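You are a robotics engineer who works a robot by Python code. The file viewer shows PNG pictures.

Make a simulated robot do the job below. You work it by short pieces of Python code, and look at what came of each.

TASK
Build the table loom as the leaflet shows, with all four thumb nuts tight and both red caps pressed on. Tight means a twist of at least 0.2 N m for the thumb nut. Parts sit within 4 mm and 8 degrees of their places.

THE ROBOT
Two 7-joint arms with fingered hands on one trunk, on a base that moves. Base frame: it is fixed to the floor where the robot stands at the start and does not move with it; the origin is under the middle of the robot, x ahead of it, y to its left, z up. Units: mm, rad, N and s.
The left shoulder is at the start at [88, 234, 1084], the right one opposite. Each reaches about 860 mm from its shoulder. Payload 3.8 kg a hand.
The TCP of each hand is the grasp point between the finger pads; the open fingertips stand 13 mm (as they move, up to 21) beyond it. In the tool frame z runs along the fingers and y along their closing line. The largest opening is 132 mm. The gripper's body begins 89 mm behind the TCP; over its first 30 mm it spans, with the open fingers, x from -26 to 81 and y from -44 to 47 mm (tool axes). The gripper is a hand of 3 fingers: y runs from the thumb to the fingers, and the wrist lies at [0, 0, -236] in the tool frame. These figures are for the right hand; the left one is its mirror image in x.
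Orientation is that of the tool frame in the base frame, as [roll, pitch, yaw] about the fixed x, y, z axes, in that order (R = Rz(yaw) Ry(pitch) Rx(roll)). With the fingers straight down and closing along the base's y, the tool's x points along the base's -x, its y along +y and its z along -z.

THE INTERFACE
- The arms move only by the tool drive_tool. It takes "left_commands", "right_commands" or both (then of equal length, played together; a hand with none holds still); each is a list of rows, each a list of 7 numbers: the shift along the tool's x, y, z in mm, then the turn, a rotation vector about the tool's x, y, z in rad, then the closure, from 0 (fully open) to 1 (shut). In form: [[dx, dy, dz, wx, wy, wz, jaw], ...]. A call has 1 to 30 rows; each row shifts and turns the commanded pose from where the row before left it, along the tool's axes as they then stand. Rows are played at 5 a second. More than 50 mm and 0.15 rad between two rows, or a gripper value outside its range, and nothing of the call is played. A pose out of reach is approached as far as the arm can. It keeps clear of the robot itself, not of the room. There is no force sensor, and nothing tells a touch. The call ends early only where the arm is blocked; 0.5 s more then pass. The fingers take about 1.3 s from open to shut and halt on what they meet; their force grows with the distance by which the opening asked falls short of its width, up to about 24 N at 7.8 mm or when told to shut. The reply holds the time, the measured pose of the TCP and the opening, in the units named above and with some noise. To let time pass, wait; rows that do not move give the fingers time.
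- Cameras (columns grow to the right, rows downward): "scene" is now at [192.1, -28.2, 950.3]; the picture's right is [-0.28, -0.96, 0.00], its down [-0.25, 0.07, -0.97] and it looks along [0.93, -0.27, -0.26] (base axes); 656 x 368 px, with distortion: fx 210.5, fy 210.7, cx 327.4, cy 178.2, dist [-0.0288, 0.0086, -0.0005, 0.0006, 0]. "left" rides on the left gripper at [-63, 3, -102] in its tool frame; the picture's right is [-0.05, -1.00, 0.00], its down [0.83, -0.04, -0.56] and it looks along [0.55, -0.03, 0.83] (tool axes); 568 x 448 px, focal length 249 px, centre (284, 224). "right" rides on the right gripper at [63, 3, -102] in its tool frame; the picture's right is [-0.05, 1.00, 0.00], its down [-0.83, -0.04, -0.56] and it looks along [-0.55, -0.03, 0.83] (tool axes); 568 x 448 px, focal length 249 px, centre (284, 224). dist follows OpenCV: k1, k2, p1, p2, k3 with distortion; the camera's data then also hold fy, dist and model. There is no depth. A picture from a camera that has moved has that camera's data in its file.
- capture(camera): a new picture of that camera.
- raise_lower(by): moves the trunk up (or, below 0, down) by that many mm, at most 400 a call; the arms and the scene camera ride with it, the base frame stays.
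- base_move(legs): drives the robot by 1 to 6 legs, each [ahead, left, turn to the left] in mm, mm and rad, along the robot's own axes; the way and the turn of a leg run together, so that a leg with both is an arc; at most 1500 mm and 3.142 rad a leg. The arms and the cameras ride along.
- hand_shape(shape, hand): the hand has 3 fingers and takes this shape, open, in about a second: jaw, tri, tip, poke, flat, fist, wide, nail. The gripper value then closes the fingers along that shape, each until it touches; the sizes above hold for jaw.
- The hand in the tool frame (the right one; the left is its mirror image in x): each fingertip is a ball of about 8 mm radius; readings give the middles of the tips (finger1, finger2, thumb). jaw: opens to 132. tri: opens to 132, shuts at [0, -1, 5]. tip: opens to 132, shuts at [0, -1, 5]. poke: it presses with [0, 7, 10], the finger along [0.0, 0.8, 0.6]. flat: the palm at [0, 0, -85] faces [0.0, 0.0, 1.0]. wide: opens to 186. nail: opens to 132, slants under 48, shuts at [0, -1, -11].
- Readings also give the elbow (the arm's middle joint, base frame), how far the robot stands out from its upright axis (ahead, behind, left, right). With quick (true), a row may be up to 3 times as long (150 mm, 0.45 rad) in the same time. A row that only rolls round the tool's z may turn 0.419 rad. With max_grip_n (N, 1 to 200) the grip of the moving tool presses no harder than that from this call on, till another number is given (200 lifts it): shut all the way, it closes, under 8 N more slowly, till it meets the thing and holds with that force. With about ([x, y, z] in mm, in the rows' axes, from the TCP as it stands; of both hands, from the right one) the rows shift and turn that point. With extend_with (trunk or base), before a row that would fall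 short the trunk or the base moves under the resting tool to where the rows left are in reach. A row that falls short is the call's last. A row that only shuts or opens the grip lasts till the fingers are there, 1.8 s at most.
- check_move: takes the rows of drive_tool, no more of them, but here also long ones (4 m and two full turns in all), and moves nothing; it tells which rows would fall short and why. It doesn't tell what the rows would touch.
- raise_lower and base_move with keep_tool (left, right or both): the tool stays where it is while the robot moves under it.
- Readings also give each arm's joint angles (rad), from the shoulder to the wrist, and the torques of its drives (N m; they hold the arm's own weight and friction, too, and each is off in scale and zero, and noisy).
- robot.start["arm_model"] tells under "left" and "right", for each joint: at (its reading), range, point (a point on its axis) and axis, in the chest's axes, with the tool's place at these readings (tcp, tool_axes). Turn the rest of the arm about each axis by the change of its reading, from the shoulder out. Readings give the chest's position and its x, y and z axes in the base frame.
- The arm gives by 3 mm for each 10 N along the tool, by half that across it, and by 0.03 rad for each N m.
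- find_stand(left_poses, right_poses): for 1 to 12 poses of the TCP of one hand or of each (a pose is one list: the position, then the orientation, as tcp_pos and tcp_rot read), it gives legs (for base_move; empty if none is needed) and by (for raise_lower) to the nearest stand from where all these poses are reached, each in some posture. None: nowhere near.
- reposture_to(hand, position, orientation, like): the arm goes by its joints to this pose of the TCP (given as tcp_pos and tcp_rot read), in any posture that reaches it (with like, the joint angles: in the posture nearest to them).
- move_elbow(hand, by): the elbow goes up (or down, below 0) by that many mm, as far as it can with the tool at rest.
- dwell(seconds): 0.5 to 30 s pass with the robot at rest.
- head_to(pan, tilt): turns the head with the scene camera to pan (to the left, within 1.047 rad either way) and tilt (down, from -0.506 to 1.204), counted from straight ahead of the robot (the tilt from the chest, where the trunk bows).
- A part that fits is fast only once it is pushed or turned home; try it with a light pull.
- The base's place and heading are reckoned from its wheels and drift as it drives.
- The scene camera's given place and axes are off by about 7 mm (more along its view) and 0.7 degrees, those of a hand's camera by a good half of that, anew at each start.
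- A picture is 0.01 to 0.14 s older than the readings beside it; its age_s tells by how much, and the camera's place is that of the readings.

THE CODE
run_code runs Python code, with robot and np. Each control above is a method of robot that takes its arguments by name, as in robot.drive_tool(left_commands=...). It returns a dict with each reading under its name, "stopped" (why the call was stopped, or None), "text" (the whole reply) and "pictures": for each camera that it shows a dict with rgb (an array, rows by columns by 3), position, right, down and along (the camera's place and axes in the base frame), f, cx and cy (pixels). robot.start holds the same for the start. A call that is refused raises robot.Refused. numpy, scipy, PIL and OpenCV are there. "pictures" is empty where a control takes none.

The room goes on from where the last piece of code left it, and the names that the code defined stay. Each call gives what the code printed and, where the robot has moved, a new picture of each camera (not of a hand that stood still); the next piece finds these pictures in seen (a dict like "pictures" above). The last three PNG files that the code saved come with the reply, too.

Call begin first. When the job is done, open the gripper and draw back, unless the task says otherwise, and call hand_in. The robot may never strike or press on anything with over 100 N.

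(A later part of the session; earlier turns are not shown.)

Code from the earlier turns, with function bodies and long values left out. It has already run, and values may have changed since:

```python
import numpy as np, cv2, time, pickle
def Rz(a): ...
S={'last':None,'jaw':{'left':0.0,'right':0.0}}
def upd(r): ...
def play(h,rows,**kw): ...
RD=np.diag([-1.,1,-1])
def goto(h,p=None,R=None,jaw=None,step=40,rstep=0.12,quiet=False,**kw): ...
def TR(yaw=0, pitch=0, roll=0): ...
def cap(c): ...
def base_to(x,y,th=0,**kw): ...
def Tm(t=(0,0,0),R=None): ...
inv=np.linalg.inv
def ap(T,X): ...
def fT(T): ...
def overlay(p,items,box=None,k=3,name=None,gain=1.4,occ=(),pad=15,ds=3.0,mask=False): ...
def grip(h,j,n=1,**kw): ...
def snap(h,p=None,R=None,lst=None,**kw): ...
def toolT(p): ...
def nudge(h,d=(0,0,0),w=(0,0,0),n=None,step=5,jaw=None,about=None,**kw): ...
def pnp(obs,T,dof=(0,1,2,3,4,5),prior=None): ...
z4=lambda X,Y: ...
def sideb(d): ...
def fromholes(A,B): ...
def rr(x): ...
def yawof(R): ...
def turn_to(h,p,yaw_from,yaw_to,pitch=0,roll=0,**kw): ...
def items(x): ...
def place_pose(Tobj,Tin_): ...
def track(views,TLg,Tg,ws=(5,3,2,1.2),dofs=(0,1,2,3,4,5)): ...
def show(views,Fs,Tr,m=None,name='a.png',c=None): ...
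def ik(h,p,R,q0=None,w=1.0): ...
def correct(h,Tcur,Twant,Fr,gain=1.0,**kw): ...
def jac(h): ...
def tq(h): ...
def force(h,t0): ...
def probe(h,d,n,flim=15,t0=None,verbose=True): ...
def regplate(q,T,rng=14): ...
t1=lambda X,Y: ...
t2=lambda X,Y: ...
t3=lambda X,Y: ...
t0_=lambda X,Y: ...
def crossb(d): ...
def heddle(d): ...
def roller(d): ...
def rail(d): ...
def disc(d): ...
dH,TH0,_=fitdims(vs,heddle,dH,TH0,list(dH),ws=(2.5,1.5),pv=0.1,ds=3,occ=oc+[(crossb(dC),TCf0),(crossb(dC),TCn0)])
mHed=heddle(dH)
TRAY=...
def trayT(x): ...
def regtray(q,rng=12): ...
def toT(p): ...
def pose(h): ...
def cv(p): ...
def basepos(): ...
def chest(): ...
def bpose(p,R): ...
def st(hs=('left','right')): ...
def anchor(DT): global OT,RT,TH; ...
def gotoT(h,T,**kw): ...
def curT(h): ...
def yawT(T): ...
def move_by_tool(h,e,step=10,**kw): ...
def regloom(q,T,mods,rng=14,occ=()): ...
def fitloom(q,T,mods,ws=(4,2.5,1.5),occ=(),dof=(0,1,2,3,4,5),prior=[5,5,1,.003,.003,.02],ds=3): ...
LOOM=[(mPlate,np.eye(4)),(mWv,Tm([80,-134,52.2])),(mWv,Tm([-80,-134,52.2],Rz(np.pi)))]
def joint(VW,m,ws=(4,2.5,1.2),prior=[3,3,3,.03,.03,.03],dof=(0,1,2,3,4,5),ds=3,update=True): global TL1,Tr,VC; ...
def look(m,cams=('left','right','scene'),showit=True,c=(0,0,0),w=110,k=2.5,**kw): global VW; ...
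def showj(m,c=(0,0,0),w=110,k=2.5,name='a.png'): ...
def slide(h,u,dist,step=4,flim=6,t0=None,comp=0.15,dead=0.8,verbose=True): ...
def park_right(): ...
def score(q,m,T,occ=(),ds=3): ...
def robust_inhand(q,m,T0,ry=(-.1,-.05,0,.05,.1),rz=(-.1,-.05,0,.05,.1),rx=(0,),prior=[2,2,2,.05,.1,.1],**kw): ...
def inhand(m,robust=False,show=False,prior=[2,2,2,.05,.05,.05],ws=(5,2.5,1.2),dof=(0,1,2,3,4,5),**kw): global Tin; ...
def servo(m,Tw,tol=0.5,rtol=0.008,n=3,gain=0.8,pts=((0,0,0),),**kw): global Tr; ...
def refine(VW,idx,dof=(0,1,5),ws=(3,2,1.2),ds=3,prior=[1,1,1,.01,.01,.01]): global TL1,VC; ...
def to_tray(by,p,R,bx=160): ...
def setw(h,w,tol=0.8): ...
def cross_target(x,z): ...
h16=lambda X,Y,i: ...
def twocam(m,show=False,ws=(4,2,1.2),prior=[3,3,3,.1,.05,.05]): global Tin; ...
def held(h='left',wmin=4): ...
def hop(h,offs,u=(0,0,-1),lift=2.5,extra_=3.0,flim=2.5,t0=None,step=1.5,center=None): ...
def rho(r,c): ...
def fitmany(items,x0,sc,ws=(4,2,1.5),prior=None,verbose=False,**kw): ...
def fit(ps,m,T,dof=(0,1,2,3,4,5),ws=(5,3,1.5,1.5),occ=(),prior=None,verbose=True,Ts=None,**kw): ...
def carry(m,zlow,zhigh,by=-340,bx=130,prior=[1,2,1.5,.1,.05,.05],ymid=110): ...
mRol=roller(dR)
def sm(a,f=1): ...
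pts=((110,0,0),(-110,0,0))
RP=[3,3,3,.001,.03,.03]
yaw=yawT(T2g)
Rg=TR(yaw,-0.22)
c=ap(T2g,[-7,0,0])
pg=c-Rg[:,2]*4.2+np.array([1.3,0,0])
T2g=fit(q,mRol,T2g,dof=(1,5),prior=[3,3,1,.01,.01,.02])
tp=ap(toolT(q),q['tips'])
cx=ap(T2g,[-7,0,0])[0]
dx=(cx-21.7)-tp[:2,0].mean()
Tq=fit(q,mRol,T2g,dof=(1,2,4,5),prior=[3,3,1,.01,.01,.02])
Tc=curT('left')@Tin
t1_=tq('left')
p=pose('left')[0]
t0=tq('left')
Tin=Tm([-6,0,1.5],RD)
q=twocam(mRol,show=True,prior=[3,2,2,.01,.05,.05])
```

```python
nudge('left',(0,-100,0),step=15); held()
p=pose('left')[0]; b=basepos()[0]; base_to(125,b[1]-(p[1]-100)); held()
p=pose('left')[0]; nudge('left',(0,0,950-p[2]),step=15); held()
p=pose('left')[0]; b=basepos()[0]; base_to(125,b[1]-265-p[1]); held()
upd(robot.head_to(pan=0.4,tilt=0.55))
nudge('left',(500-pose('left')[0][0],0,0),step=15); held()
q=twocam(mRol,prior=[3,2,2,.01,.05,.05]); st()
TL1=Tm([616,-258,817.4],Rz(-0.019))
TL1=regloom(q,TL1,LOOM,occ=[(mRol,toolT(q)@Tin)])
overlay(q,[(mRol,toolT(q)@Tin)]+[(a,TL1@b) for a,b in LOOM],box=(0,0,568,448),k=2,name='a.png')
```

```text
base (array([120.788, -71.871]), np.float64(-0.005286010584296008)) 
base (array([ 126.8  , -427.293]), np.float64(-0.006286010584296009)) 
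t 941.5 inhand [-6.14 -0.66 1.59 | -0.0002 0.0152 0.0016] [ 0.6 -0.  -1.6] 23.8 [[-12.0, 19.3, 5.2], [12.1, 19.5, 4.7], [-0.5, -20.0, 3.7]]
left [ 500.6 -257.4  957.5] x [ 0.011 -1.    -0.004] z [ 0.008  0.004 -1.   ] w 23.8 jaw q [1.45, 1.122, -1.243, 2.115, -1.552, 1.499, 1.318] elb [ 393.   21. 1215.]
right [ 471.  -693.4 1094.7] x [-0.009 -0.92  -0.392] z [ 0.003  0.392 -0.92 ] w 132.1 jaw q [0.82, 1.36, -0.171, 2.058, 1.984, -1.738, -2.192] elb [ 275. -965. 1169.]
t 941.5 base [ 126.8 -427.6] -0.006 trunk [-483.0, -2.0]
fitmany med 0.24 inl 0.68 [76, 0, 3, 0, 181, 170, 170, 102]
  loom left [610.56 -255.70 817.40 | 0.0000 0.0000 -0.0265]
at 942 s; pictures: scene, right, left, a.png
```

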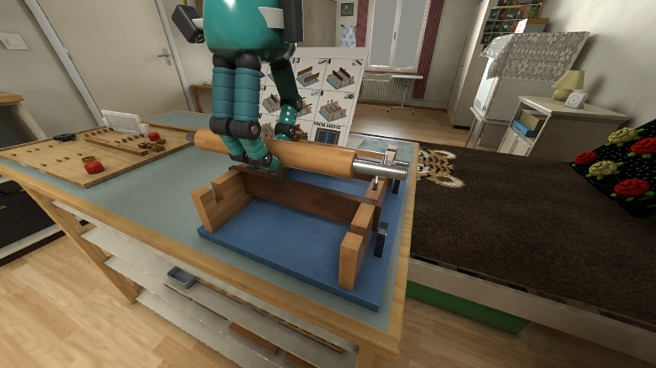

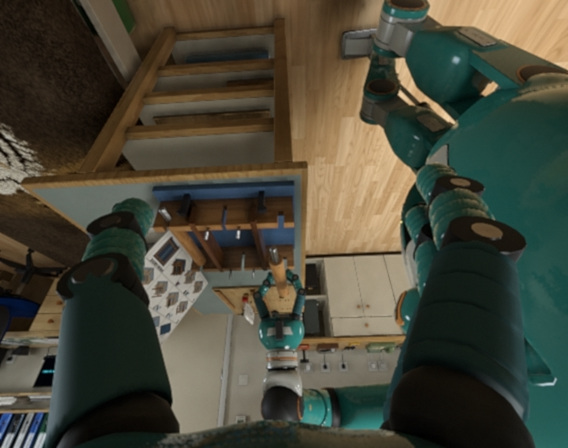

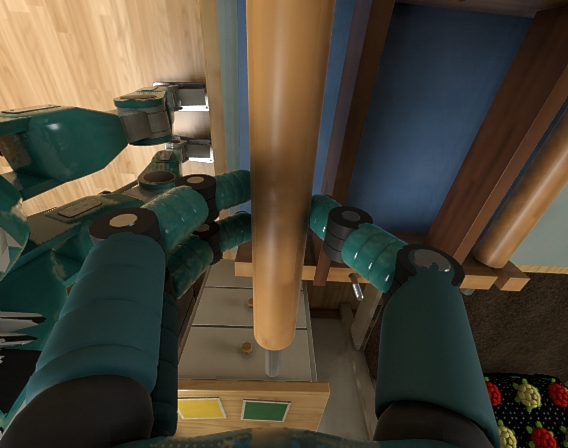

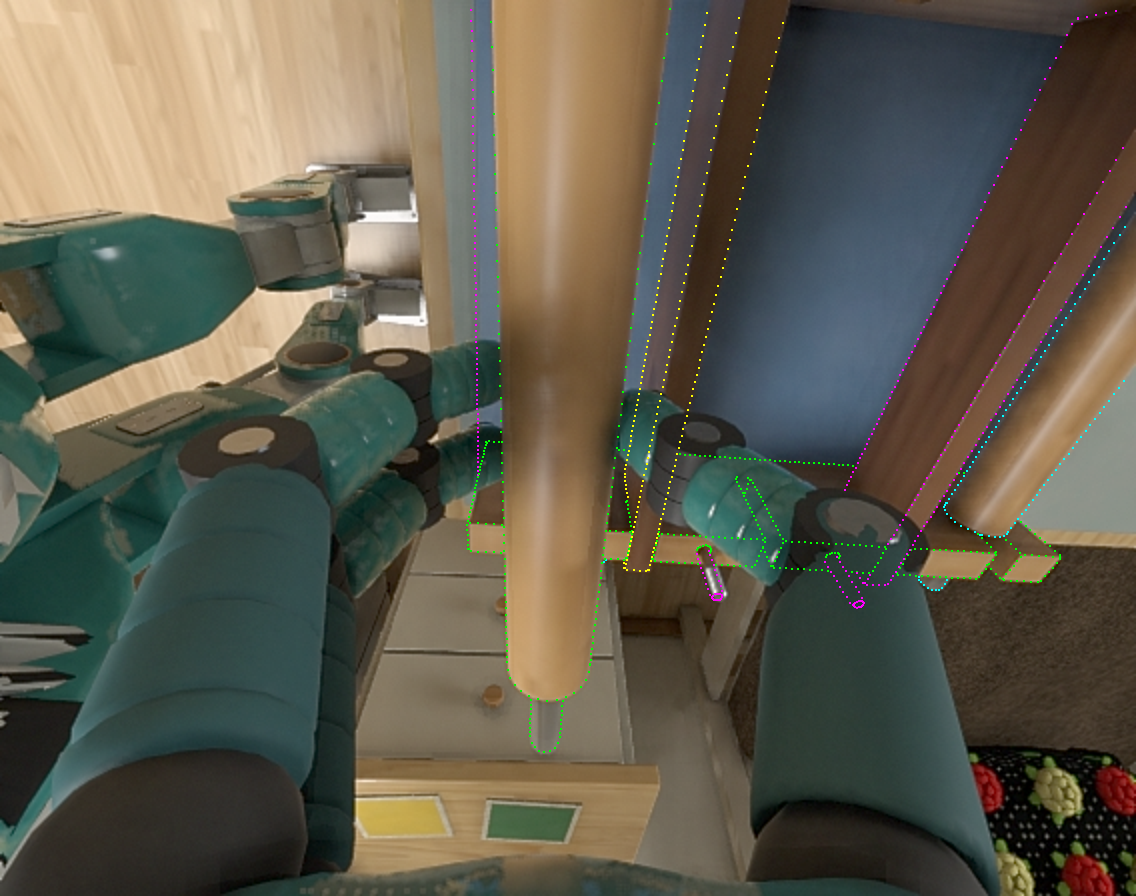

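```python
goto('right',[540,-530,910],TR(np.pi/2,0,0.75),quiet=True,step=30)
Tr=inv(TL1)@curT('left')@Tin
Tw=cross_target(-118,95); print(fT(Tr),fT(Tw))
correct('left',Tr,Tw,TL1,step=10); Tr=inv(TL1)@curT('left')@Tin
look(mRol,showit=False,prior=RP)
ok=servo(mRol,cross_target(-118,87),pts=pts,tol=0.6,gain=0.7,n=4,prior=RP); print(ok)
showj(mRol,c=(-100,0,-10),w=100)
```

```text
[-109.35 1.47 138.54 | -0.0147 0.0027 1.6061] [-117.74 0.56 95.00 | 0.0000 0.0000 1.5724]
part [-117.64 -0.82 96.11 | 0.0075 -0.0128 1.5716] sd [0.19  0.074 0.156 0.002 0.001 0.001]
loom [611.14 -256.32 817.40 | 0.0000 0.0000 -0.0260] cams [[-0.2, -0.1, 0.5], [0.2, 0.0, 0.3], [0.8, 1.0, 0.2]]
part [-117.32 0.08 87.77 | 0.0068 -0.0084 1.5714] sd [0.198 0.075 0.144 0.002 0.001 0.001]
loom [610.95 -256.69 817.40 | 0.0000 0.0000 -0.0250] cams [[-0.1, 0.0, 0.7], [0.0, -0.1, 0.3], [0.8, 0.4, 0.3]]
  servo err [[0.54, -0.49, 1.83], [0.31, -0.48, -0.29]] [-0.001 -0.01  -0.001]
part [-117.75 0.76 87.04 | 0.0009 -0.0013 1.5714] sd [0.201 0.077 0.141 0.002 0.001 0.001]
loom [610.53 -256.32 817.40 | 0.0000 0.0000 -0.0254] cams [[0.1, -0.1, 0.1], [-0.3, 0.1, 0.4], [0.4, 0.8, 0.3]]
  servo err [[0.11, 0.2, 0.2], [-0.12, 0.2, -0.11]] [-0.    -0.001 -0.001]
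True
at 949 s; pictures: scene, right, left, a.png
```

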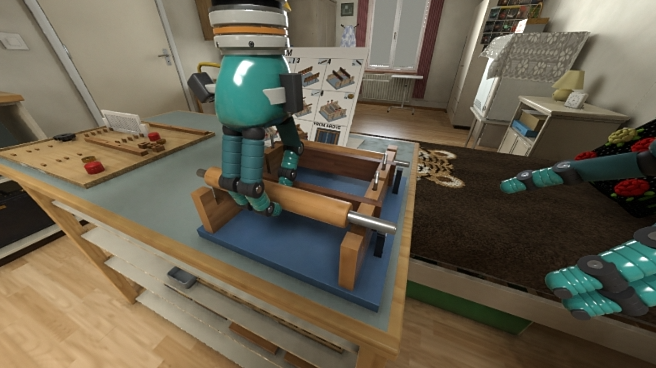

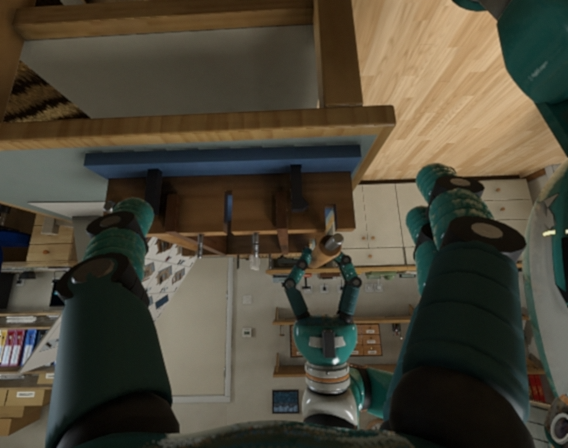

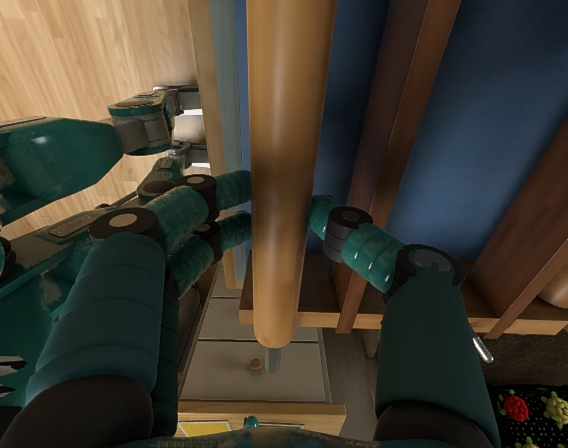

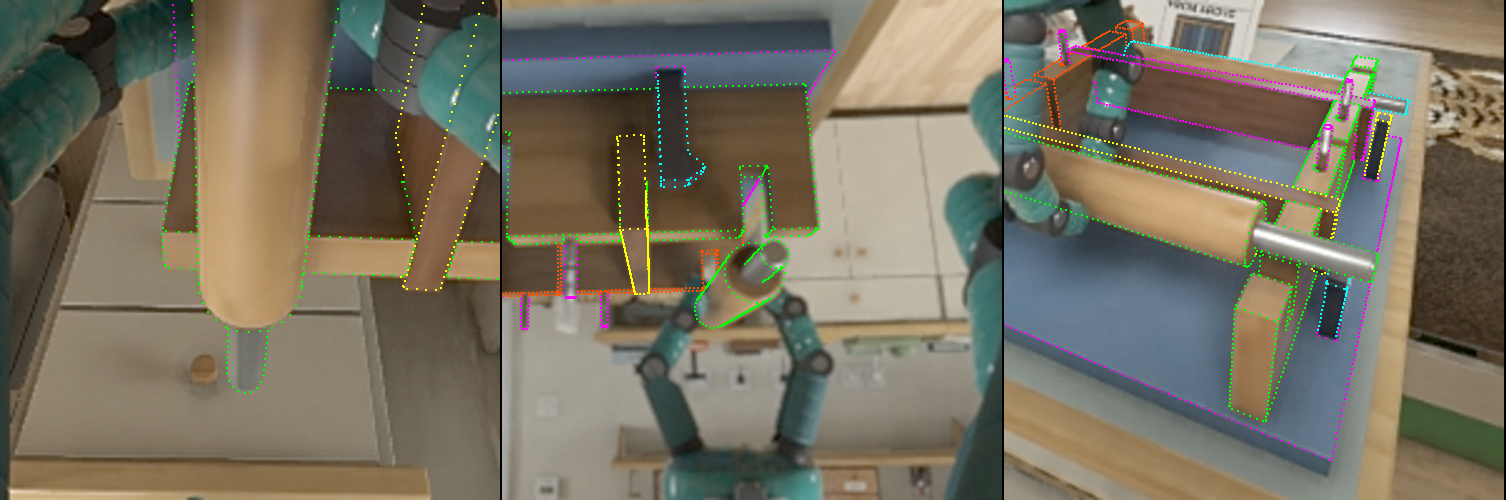

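```python
t0=tq('left'); d,ax=slide('left',(0,0,-1),Tr[2,3]-46+1.0,step=3,flim=4.5,t0=t0,comp=0.2)
Tr=Tm([0,0,-d])@Tr
look(mRol,c=(-100,0,-10),prior=RP,w=100)
if abs(Tr[2,3]-46)<1.2:
    play('left',[[0,0,0,0,0,0,1-34/132.]]*3); print(S['last']['left_gripper_width'])
    t0=tq('left'); slide('left',(0,0,1),24,step=4,flim=4,t0=t0,comp=0.3); nudge('left',(0,0,70),step=15)
    look(mRol,c=(-100,0,-10),prior=RP,w=100); LOOM.append((mRol,Tr.copy()))
```

```text
slide 3:-0.0[-0.2, 0.2, 0.0] 6:1.8[-0.1, 0.7, 0.0] 9:2.3[-0.4, 0.6, 0.0] 12:1.6[-0.1, 0.6, 0.0] 15:1.8[-0.0, 0.6, 0.0] 18:1.4[-0.1, 0.5, 0.0] 21:0.3[0.3, 0.3, 0.0] 24:0.8[-0.1, 0.3, 0.0] 27:-0.4[0.6, -0.1, 0.0] 30:1.0[0.3, 0.4, 0.0] 33:2.3[-1.2, -0.0, 0.0] 36:2.8[-0.9, 0.3, 0.0] 39:-2.3[1.2, -0.5, 0.0] 42:1.0[0.1, 0.4, 0.0] 42:0.2[0.6, 0.1, 0.0] moved [  1.1  -0.7 -41.9]
part [-117.36 0.31 45.96 | -0.0036 0.0032 1.5704] sd [0.223 0.065 0.149 0.002 0.001 0.001]
loom [610.72 -256.12 817.40 | 0.0000 0.0000 -0.0233] cams [[-0.0, -0.3, 0.8], [-0.2, 0.4, 0.5], [0.9, 0.7, 0.3]]
32.5
slide 4:1.3[1.9, 0.2, 0.0] 8:1.3[1.9, -0.3, 0.0] 12:0.8[2.0, -0.0, 0.0] 16:0.7[1.9, 0.1, 0.0] 20:2.5[1.9, -0.1, 0.0] 24:2.2[2.1, -0.1, 0.0] moved [ 3.2  1.9 22.8]
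part [-118.03 1.34 46.24 | -0.0004 -0.0000 1.5725] sd [0.313 0.066 0.14  0.002 0.001 0.001]
loom [611.32 -256.47 817.40 | 0.0000 0.0000 -0.0263] cams [[-0.1, -0.2, 0.5], [-0.1, 0.2, 0.5], [0.9, 1.0, 0.2]]
at 966 s; pictures: scene, left, a.png
```

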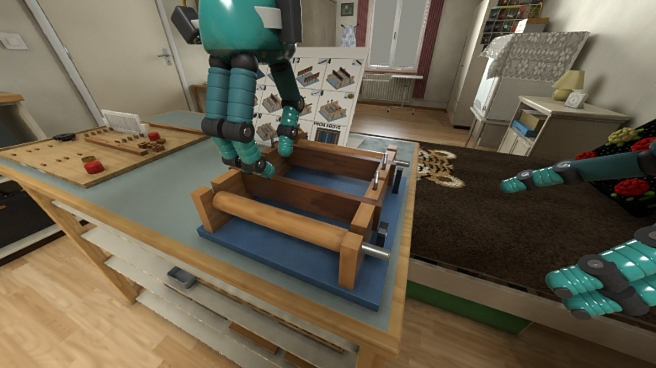

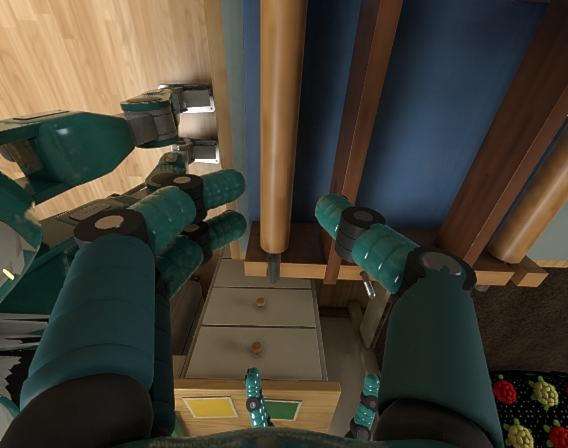

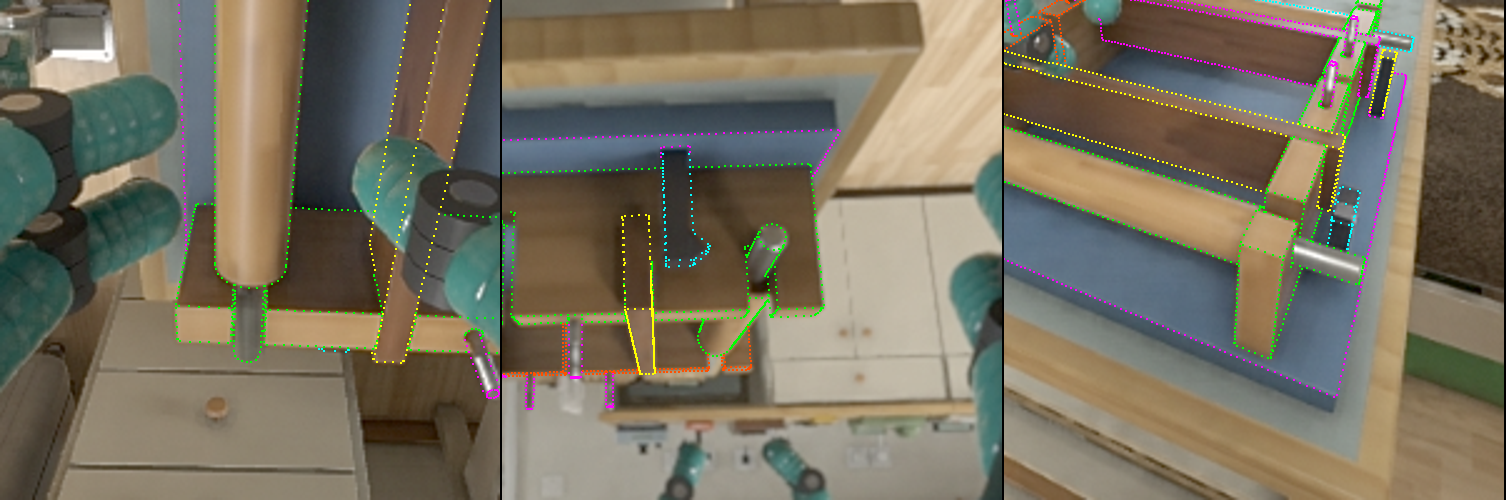

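```python
park_right(); goto('left',[580,pose('left')[0][1],990],TR(np.pi/2),quiet=True); setw('left',60)
upd(robot.head_to(pan=0.4,tilt=0.45))
q=to_tray(290,[640,540,940],TR(np.pi/2),bx=150)
q=snap('left'); 
TH1=fit(q,mHed,TH0,dof=(0,1,5),prior=[3,3,1,.01,.01,.02])
overlay(q,list(TRAY.values()),box=(0,0,568,448),k=2,name='a.png')
s=cap('scene'); overlay(s,[(mHed,TH1)],k=6,name='b.png')
```

```text
setw 59.8 [[-12.4, 37.4, 5.3], [12.0, 37.7, 5.2], [-0.1, -38.4, 4.8]]
base (array([144.335, 294.811]), np.float64(0.008713989415704004)) 
goto left [637.7 541.4 947.6] err [-2.3  1.4  7.6] [ 0.002 -0.006  0.001] w 60.0
tray [ 5.865 -1.214 -0.015]
fit [713.59 534.83 877.03 | 0.0000 0.0000 1.5920] n 318 inl 0.94 sd [0.112 0.036 0.001]
at 983 s; pictures: scene, right, left, a.png, b.png
```

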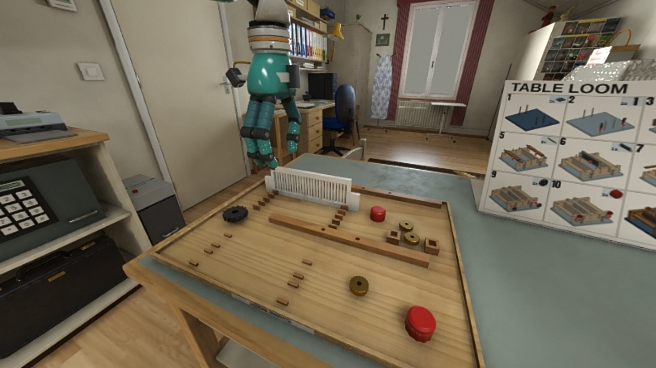

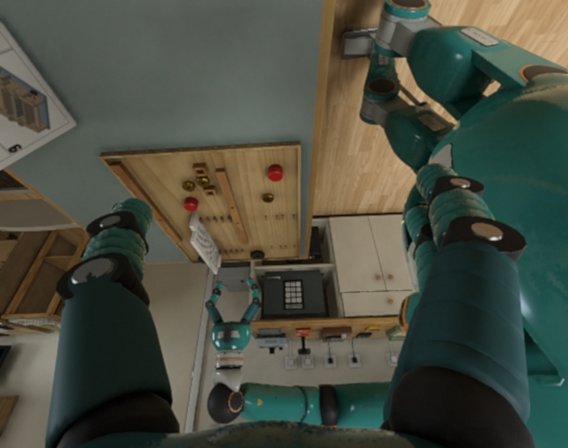

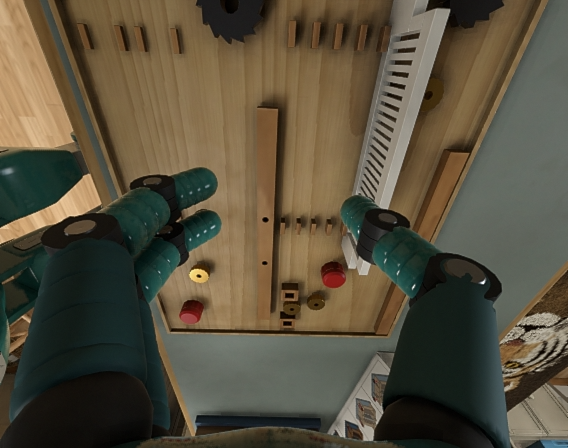

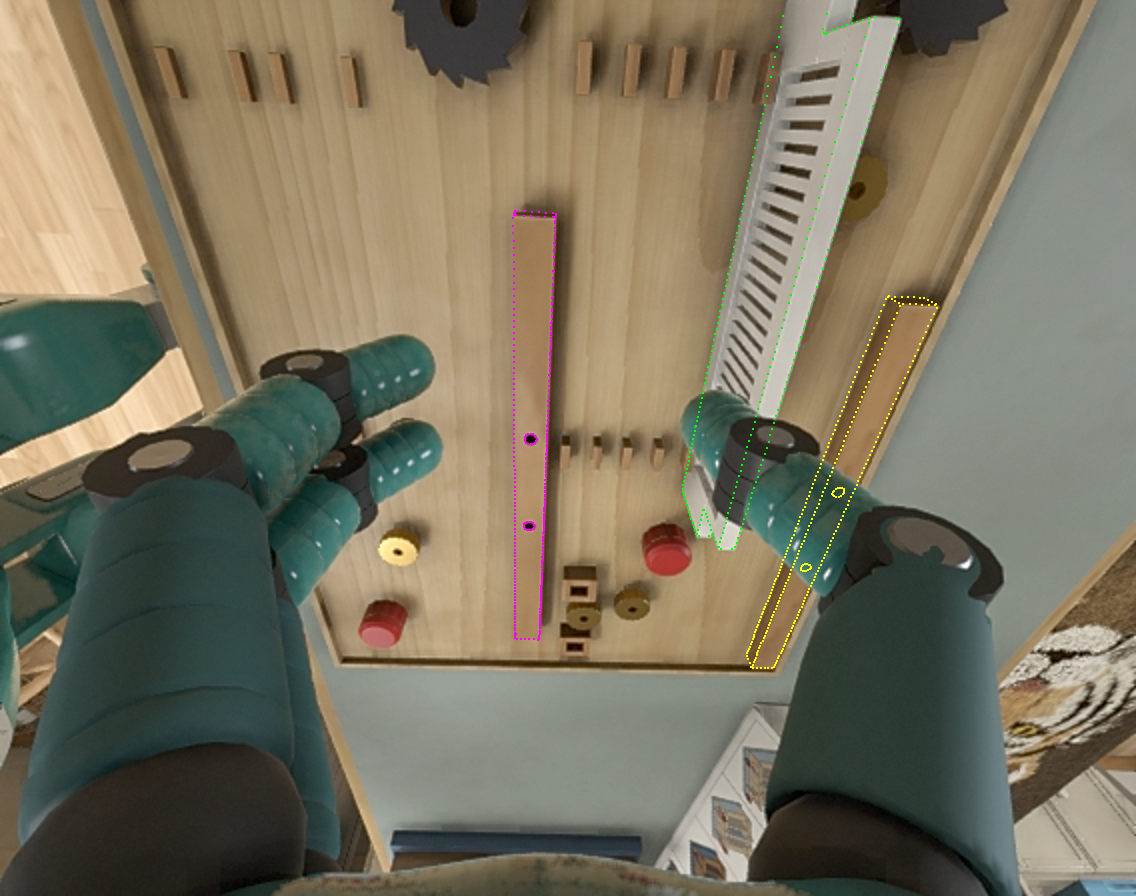

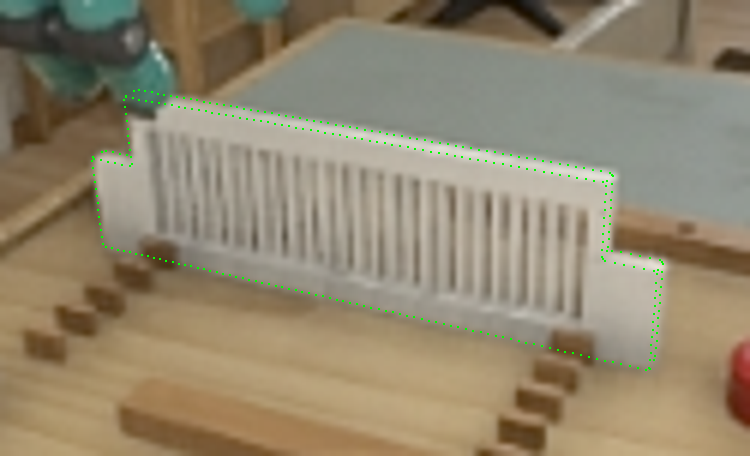

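```python
setw('left',30)
G=TH1@Tm([0,0,-18],RD); print(fT(G))
gotoT('left',Tm([0,0,50])@G,quiet=True); gotoT('left',Tm([0,0,30])@G,step=10)
q=snap('left'); TH1=fit(q,mHed,TH1,dof=(0,1,5),prior=[3,3,1,.01,.01,.02]); G=TH1@Tm([0,0,-18],RD)
e=inv(toolT(q))@Tm([0,0,30])@G; print(fT(e)); move_by_tool('left',e)
nudge('left',(0,0,-30),step=8)
q=snap('left'); TH1=fit(q,mHed,TH1,dof=(0,1,5),prior=[3,3,1,.01,.01,.02]); G=TH1@Tm([0,0,-18],RD)
e=inv(toolT(q))@G; print(fT(e)); nudge('left',(toolT(q)[:3,:3]@[0,e[1,3],0]),n=1)
t0=tq('left'); grip('left',1.0,n=1,max_grip_n=10); print(force('left',t0).round(1))
q=snap('left'); Tin=inv(toolT(q))@TH1
slide('left',(0,0,1),18,step=4,flim=5,t0=t0,comp=0.2)
q=twocam(mHed,show=True,prior=[2,2,2,.08,.05,.05])
```

```text
setw 30.0 [[-11.2, 22.0, 4.6], [11.7, 22.0, 4.6], [0.1, -22.5, 3.0]]
[713.59 534.83 859.03 | 2.2449 -2.1978 0.0000]
goto left [715.  535.2 888.6] err [ 1.4  0.4 -0.4] [-0.004  0.003  0.002] w 30.0
fit [714.66 533.59 877.03 | 0.0000 0.0000 1.5928] n 191 inl 0.96 sd [0.374 0.028 0.001]
[2.08 0.55 -0.55 | 0.0020 -0.0047 0.0014]
fit [713.69 535.56 877.03 | 0.0000 0.0000 1.5918] n 186 inl 0.89 sd [0.361 0.027 0.001]
[-1.98 -2.06 -1.76 | 0.0024 -0.0033 0.0015]
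grip left 1.0 w 3.7 [[-11.3, 10.8, 5.6], [11.6, 9.5, 5.5], [0.9, -11.0, 3.6]] 
[-0.3  0.4  0.5 -0.1 -0.  -0. ]
slide 4:1.5[0.0, 0.3, 0.0] 8:2.7[0.3, 0.2, 0.0] 12:0.9[0.2, 0.8, 0.0] 16:2.5[0.4, 0.1, 0.0] 18:2.5[0.3, 0.2, 0.0] moved [ 1.7 -1.4 17.5]
t 995.5 inhand [0.52 0.03 -18.79 | -0.0355 -0.0114 0.0076] [-0.9 -0.1 -0.4] 3.5 [[-12.0, 10.1, 4.2], [11.6, 9.5, 5.5], [-0.6, -10.1, 4.0]]
at 995 s; pictures: scene, left, b.png
```

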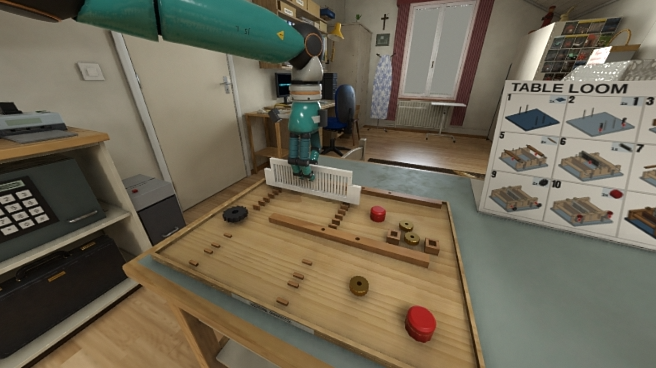

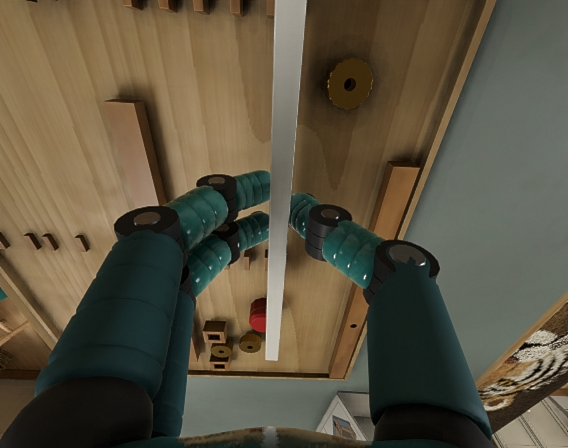

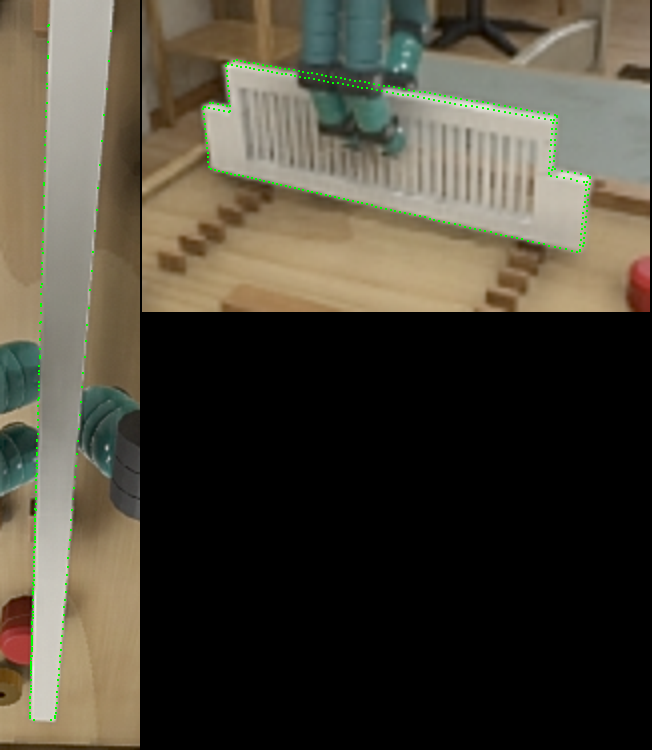

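```python
def held(h='left',wmin=1.5):
    w=S['last'][h+'_gripper_width']
    if w<wmin: raise RuntimeError('grip lost, opening %.1f'%w)
del TRAY['h']
nudge('left',(0,0,16),step=8); held()
nudge('left',(-100,-60,0),step=15); held()
p=pose('left')[0]; b=basepos()[0]; base_to(140,b[1]-(p[1]-100)); held()
q=twocam(mHed,prior=[2,2,2,.08,.05,.05])
p=pose('left')[0]; nudge('left',(0,0,982-p[2]),step=15); held()
p=pose('left')[0]; b=basepos()[0]; base_to(135,b[1]-258-p[1]); held()
upd(robot.head_to(pan=0.4,tilt=0.45))
q=twocam(mHed,prior=[2,2,2,.08,.05,.05]); st()
TL1=Tm([614,-257,817.4],Rz(-0.021))
TL1=regloom(q,TL1,LOOM,occ=[(mHed,toolT(q)@Tin)])
overlay(q,[(mHed,toolT(q)@Tin)]+[(a,TL1@b) for a,b in LOOM],box=(0,0,568,448),k=2,name='a.png')
```

```text
base (array([131.278, -87.342]), np.float64(-0.013034990121831458)) 
fitmany med 0.18 inl 0.66 [286, 433]
t 1002.7 inhand [1.04 0.05 -18.60 | -0.0390 -0.0028 0.0019] [-1.4  0.1 -1.1] 3.7 [[-12.0, 10.1, 4.2], [11.6, 9.5, 5.5], [-0.6, -10.1, 4.0]]
base (array([ 140.591, -423.461]), np.float64(0.000965009878168499)) 
t 1010.0 inhand [0.51 0.04 -18.80 | -0.0403 -0.0057 0.0010] [-0.7 -0.4 -0.6] 3.7 [[-12.0, 10.1, 4.2], [11.6, 9.5, 5.5], [-0.6, -10.1, 4.0]]
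left [ 616.6 -247.   986.7] x [ 0.011 -1.     0.003] z [ 0.005 -0.003 -1.   ] w 3.7 jaw q [1.518, 0.986, -1.213, 1.686, -1.513, 1.58, 1.026] elb [ 436.   -8. 1217.]
right [ 495.  -680.9 1092.6] x [ 0.005 -0.92  -0.392] z [-0.009  0.392 -0.92 ] w 132.1 jaw q [0.85, 1.326, -0.192, 2.039, 1.965, -1.758, -2.192] elb [ 307. -952. 1165.]
t 1010.0 base [ 140.7 -423.7] 0.001 trunk [-483.0, -1.0]
  loom left [614.44 -256.13 817.40 | 0.0000 0.0000 -0.0171]
at 1010 s; pictures: scene, right, left, a.png
```

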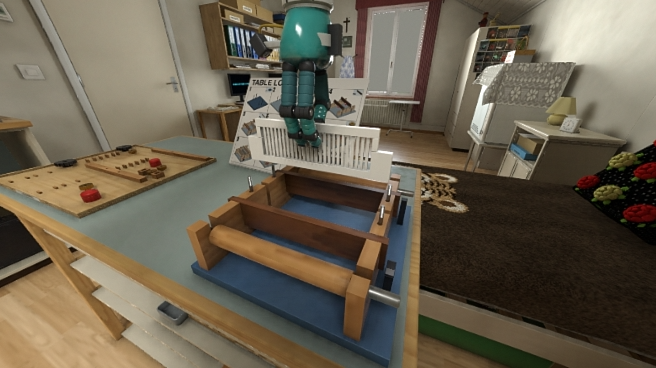

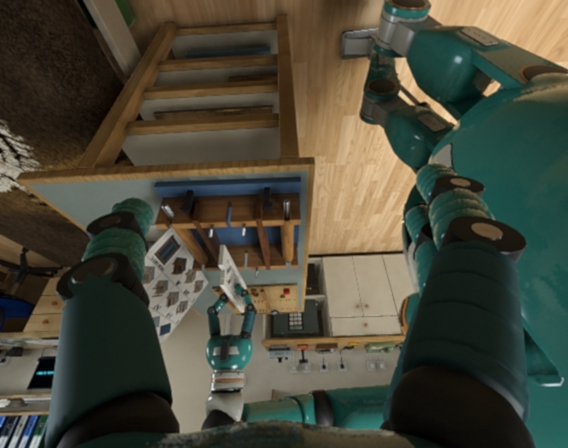

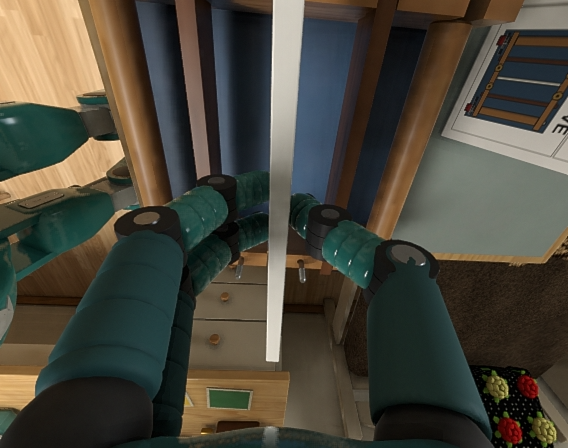

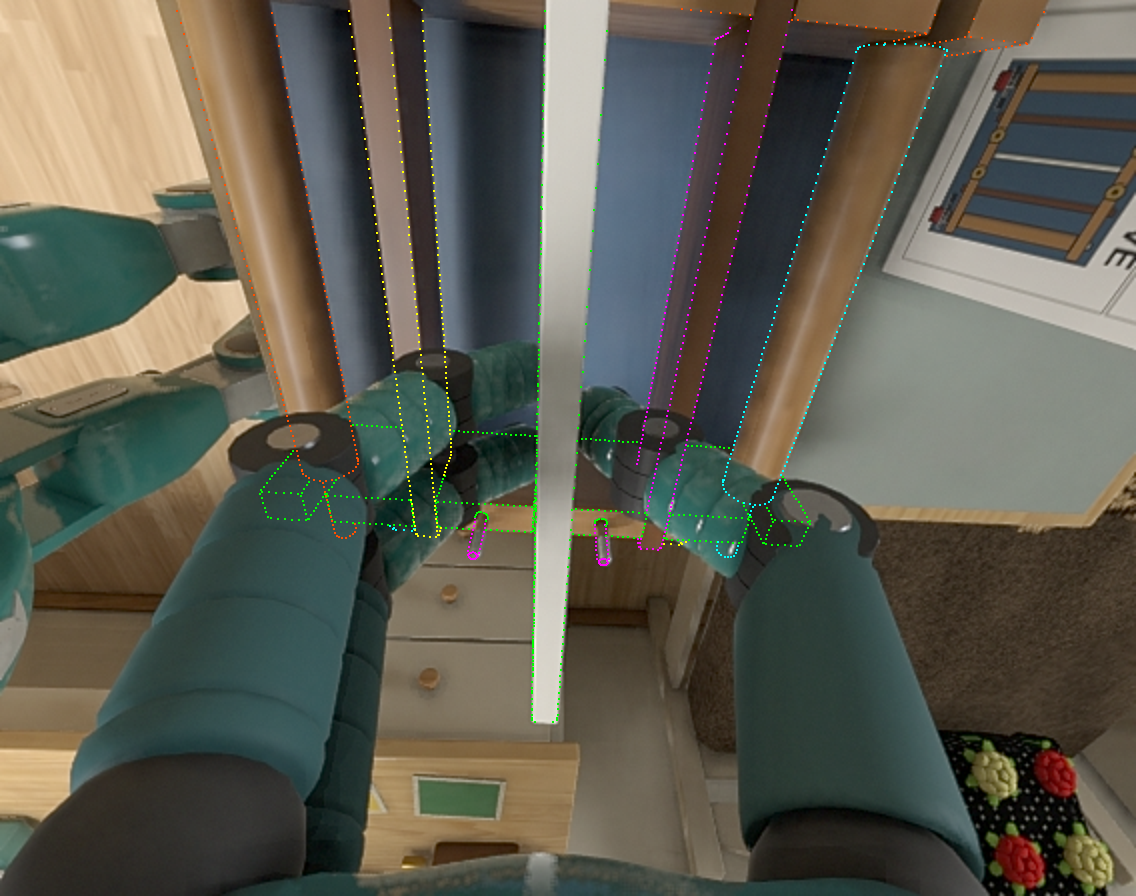

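```python
goto('right',[600,-530,920],TR(np.pi/2,0,0.75),quiet=True,step=30)
Tr=inv(TL1)@curT('left')@Tin
Tw=cross_target(0,152); print(fT(Tr),fT(Tw))
correct('left',Tr,Tw,TL1,step=8); Tr=inv(TL1)@curT('left')@Tin
look(mHed,showit=False)
pts=((110,0,-70),(-110,0,-70),(0,0,0))
ok=servo(mHed,cross_target(0,144.5),pts=pts,tol=0.45,gain=0.7,n=4); print(ok)
showj(mHed,c=(-100,0,-60),w=100)
```

```text
goto right [ 603.4 -531.4  924.5] err [ 3.4 -1.4  4.5] [ 0.002 -0.009  0.002] w 132.1
[1.92 8.75 188.10 | 0.0299 0.0265 1.5975] [0.26 0.89 152.00 | 0.0000 0.0000 1.5724]
part [1.21 0.67 155.64 | 0.0020 -0.0055 1.5728] sd [0.206 0.111 0.168 0.001 0.002 0.001]
loom [614.83 -255.82 817.40 | 0.0000 0.0000 -0.0177] cams [[-0.3, -0.4, 0.2], [0.4, 0.6, -0.1], [1.0, 0.7, 0.3]]
part [-0.25 0.20 146.16 | -0.0099 0.0034 1.5731] sd [0.234 0.094 0.156 0.001 0.002 0.001]
loom [614.50 -255.75 817.40 | 0.0000 0.0000 -0.0169] cams [[-0.1, -0.4, -0.0], [0.1, 0.6, -0.1], [0.8, 0.5, 0.2]]
  servo err [[-0.29, -1.29, 0.73], [-0.15, -1.28, 2.6], [-0.51, -0.69, 1.66]] [-0.004  0.008  0.001]
part [0.50 1.01 141.83 | -0.0497 -0.0455 1.5721] sd [0.188 0.091 0.13  0.002 0.002 0.001]
loom [614.93 -256.28 817.40 | 0.0000 0.0000 -0.0168] cams [[-0.3, -0.1, 0.8], [0.4, 0.2, -0.1], [1.2, 0.0, 0.2]]
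  servo err [[4.48, -0.07, -2.84], [4.5, -0.07, -2.25], [0.25, 0.11, -2.67]] [-0.061  0.003  0.   ]
part [-0.92 1.64 144.70 | -0.0078 -0.0111 1.5742] sd [0.178 0.089 0.125 0.002 0.001 0.001]
loom [614.08 -255.99 817.40 | 0.0000 0.0000 -0.0167] cams [[0.0, -0.3, 0.6], [-0.1, 0.4, -0.1], [0.4, 0.3, 0.2]]
  servo err [[-0.53, 0.89, 0.43], [-0.14, 0.89, -0.02], [-1.17, 0.75, 0.2]] [-0.012 -0.002  0.002]
part [0.63 0.52 144.16 | -0.0051 -0.0020 1.5740] sd [0.197 0.088 0.125 0.002 0.001 0.001]
loom [614.60 -256.07 817.40 | 0.0000 0.0000 -0.0174] cams [[-0.2, -0.2, 0.6], [0.1, 0.3, -0.1], [0.8, 0.3, 0.2]]
  servo err [[0.52, -0.51, -0.56], [0.87, -0.51, -0.13], [0.38, -0.38, -0.34]] [-0.005  0.002  0.002]
False
at 1020 s; pictures: scene, right, left, a.png
```

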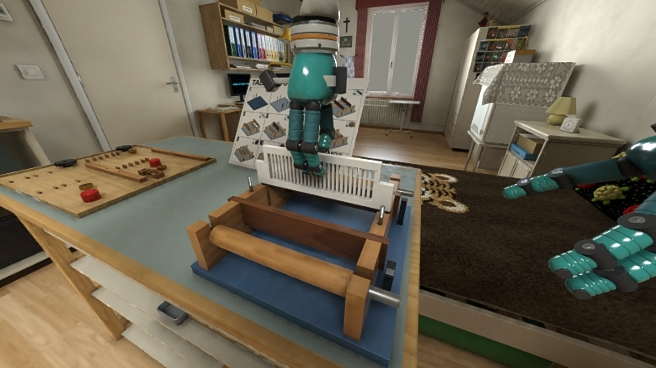

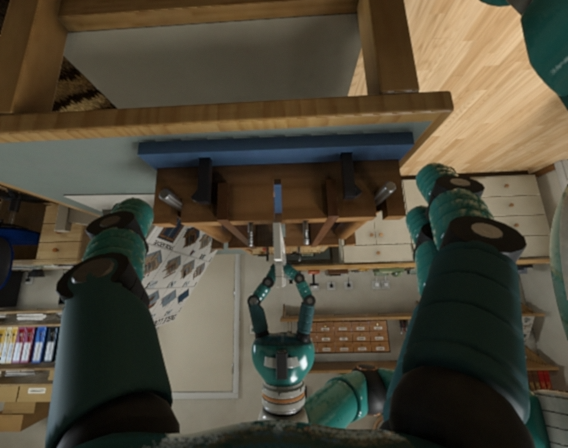

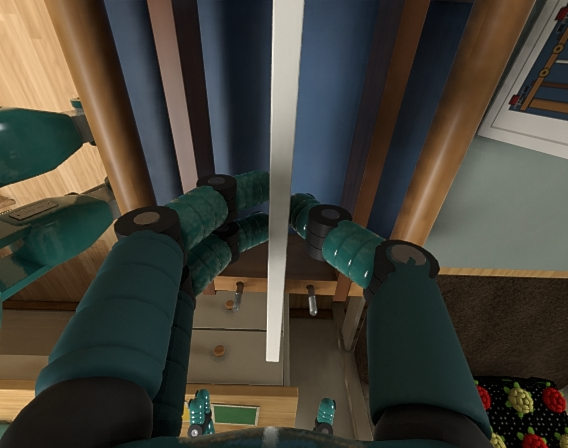

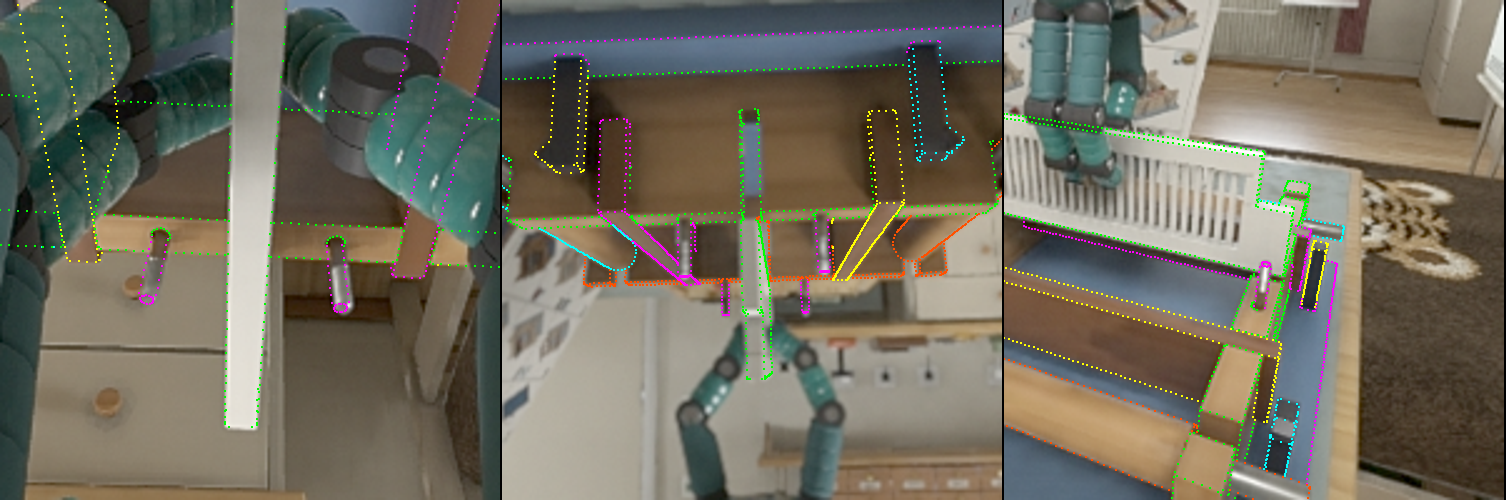

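```python
nudge('left',(-0.65,0.4,0),n=1); t0=tq('left')
d,ax=slide('left',(0,0,-1),12,step=1.5,flim=3.5,t0=t0,comp=0.0)
Tr=Tm([-0.65,0.4,-d+1])@Tr
look(mHed,c=(-100,0,-60),w=100)
```

```text
slide 2:1.9[-1.0, 0.4, 0.0] 3:1.7[-0.9, 0.5, 0.0] 4:2.3[-1.2, 0.6, 0.0] 6:1.4[-1.0, 0.4, 0.0] 8:1.4[-1.0, 0.3, 0.0] 9:1.3[-0.6, 0.4, 0.0] 10:1.7[-0.9, 0.5, 0.0] 12:1.4[-0.9, 0.3, 0.0] moved [ -2.1  -2.6 -12. ]
part [0.34 0.01 132.98 | 0.0046 0.0098 1.5734] sd [0.195 0.081 0.124 0.002 0.001 0.001]
loom [614.41 -255.77 817.40 | 0.0000 0.0000 -0.0178] cams [[-0.1, -0.4, 0.5], [-0.0, 0.6, -0.1], [0.6, 0.7, 0.3]]
at 1025 s; pictures: scene, left, a.png
```

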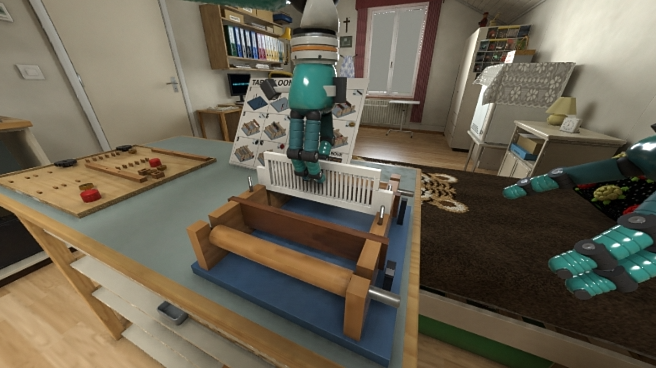

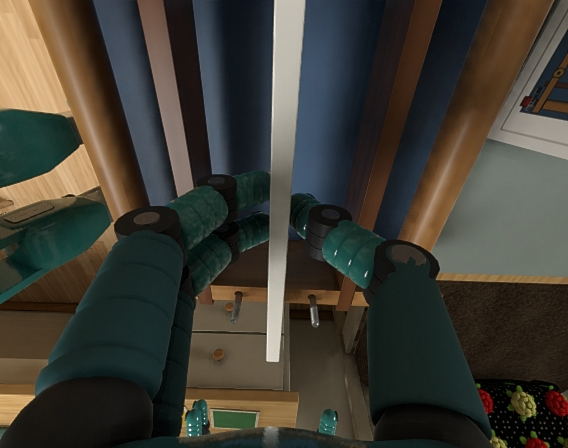

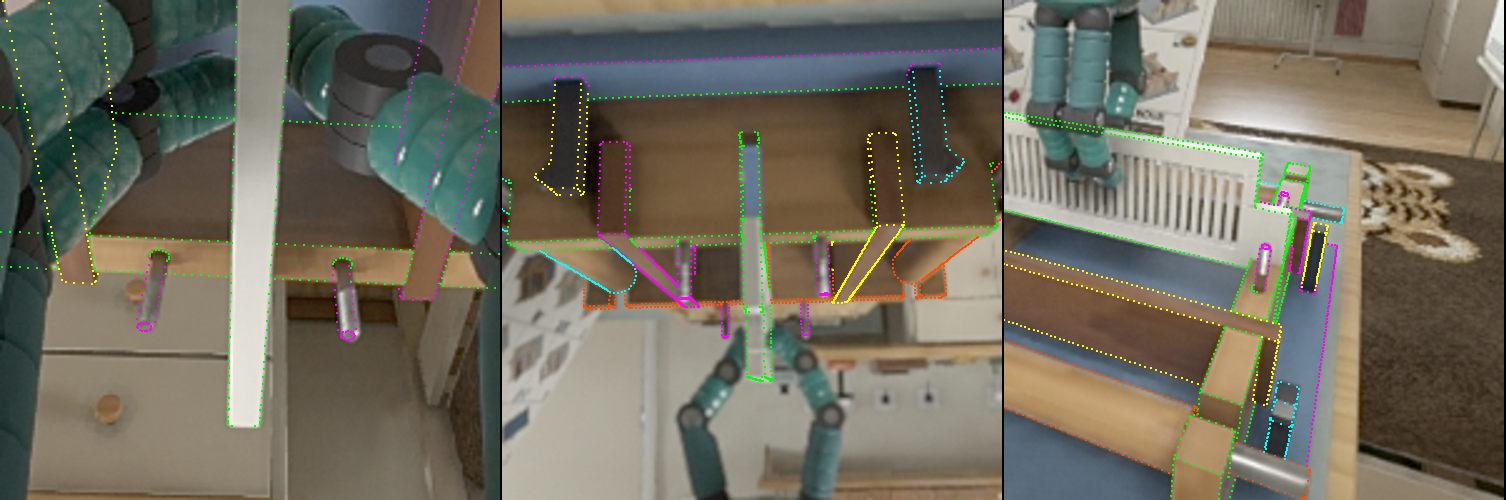

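```python
nudge('left',(0,0.8,0),n=1)
d,ax=slide('left',(0,0,-1),Tr[2,3]-90.5+1.5,step=3,flim=5.5,t0=t0,comp=0.0)
Tr=Tm([0,0.8,-d+1])@Tr
look(mHed,c=(-100,0,-40),w=100)
if abs(Tr[2,3]-90.3)<1.2:
    play('left',[[0,0,0,0,0,0,1-24/132.]]*3); print(S['last']['left_gripper_width'])
    nudge('left',(0,0,30),step=6); nudge('left',(0,0,60),step=15)
    look(mHed,c=(-100,0,-40),w=100); LOOM.append((mHed,Tr.copy()))
```

```text
slide 3:1.7[-0.7, 0.6, 0.0] 6:0.3[-0.3, -0.1, 0.0] 9:0.8[-0.6, 0.3, 0.0] 12:2.0[-1.0, 0.4, 0.0] 15:1.7[-0.7, 0.5, 0.0] 18:0.7[-0.6, 0.3, 0.0] 21:1.3[-0.5, 0.4, 0.0] 24:1.9[-0.8, 0.5, 0.0] 27:1.5[-1.4, -0.1, 0.0] 30:2.0[-1.2, 0.4, 0.0] 33:0.8[-0.8, 0.3, 0.0] 36:1.9[-0.4, 0.3, 0.0] 39:0.6[-0.5, 0.2, 0.0] 42:2.9[0.0, 0.6, 0.0] 44:7.9[-0.9, 0.9, 0.0] moved [  0.6  -1.1 -42.4]
part [0.18 1.30 91.86 | -0.0042 -0.0017 1.5745] sd [0.283 0.066 0.138 0.004 0.002 0.001]
loom [614.87 -255.83 817.40 | 0.0000 0.0000 -0.0181] cams [[-0.3, -0.1, 0.1], [0.3, 0.0, 0.3], [0.9, 0.8, 0.2]]
at 1034 s; pictures: scene, left, a.png
```

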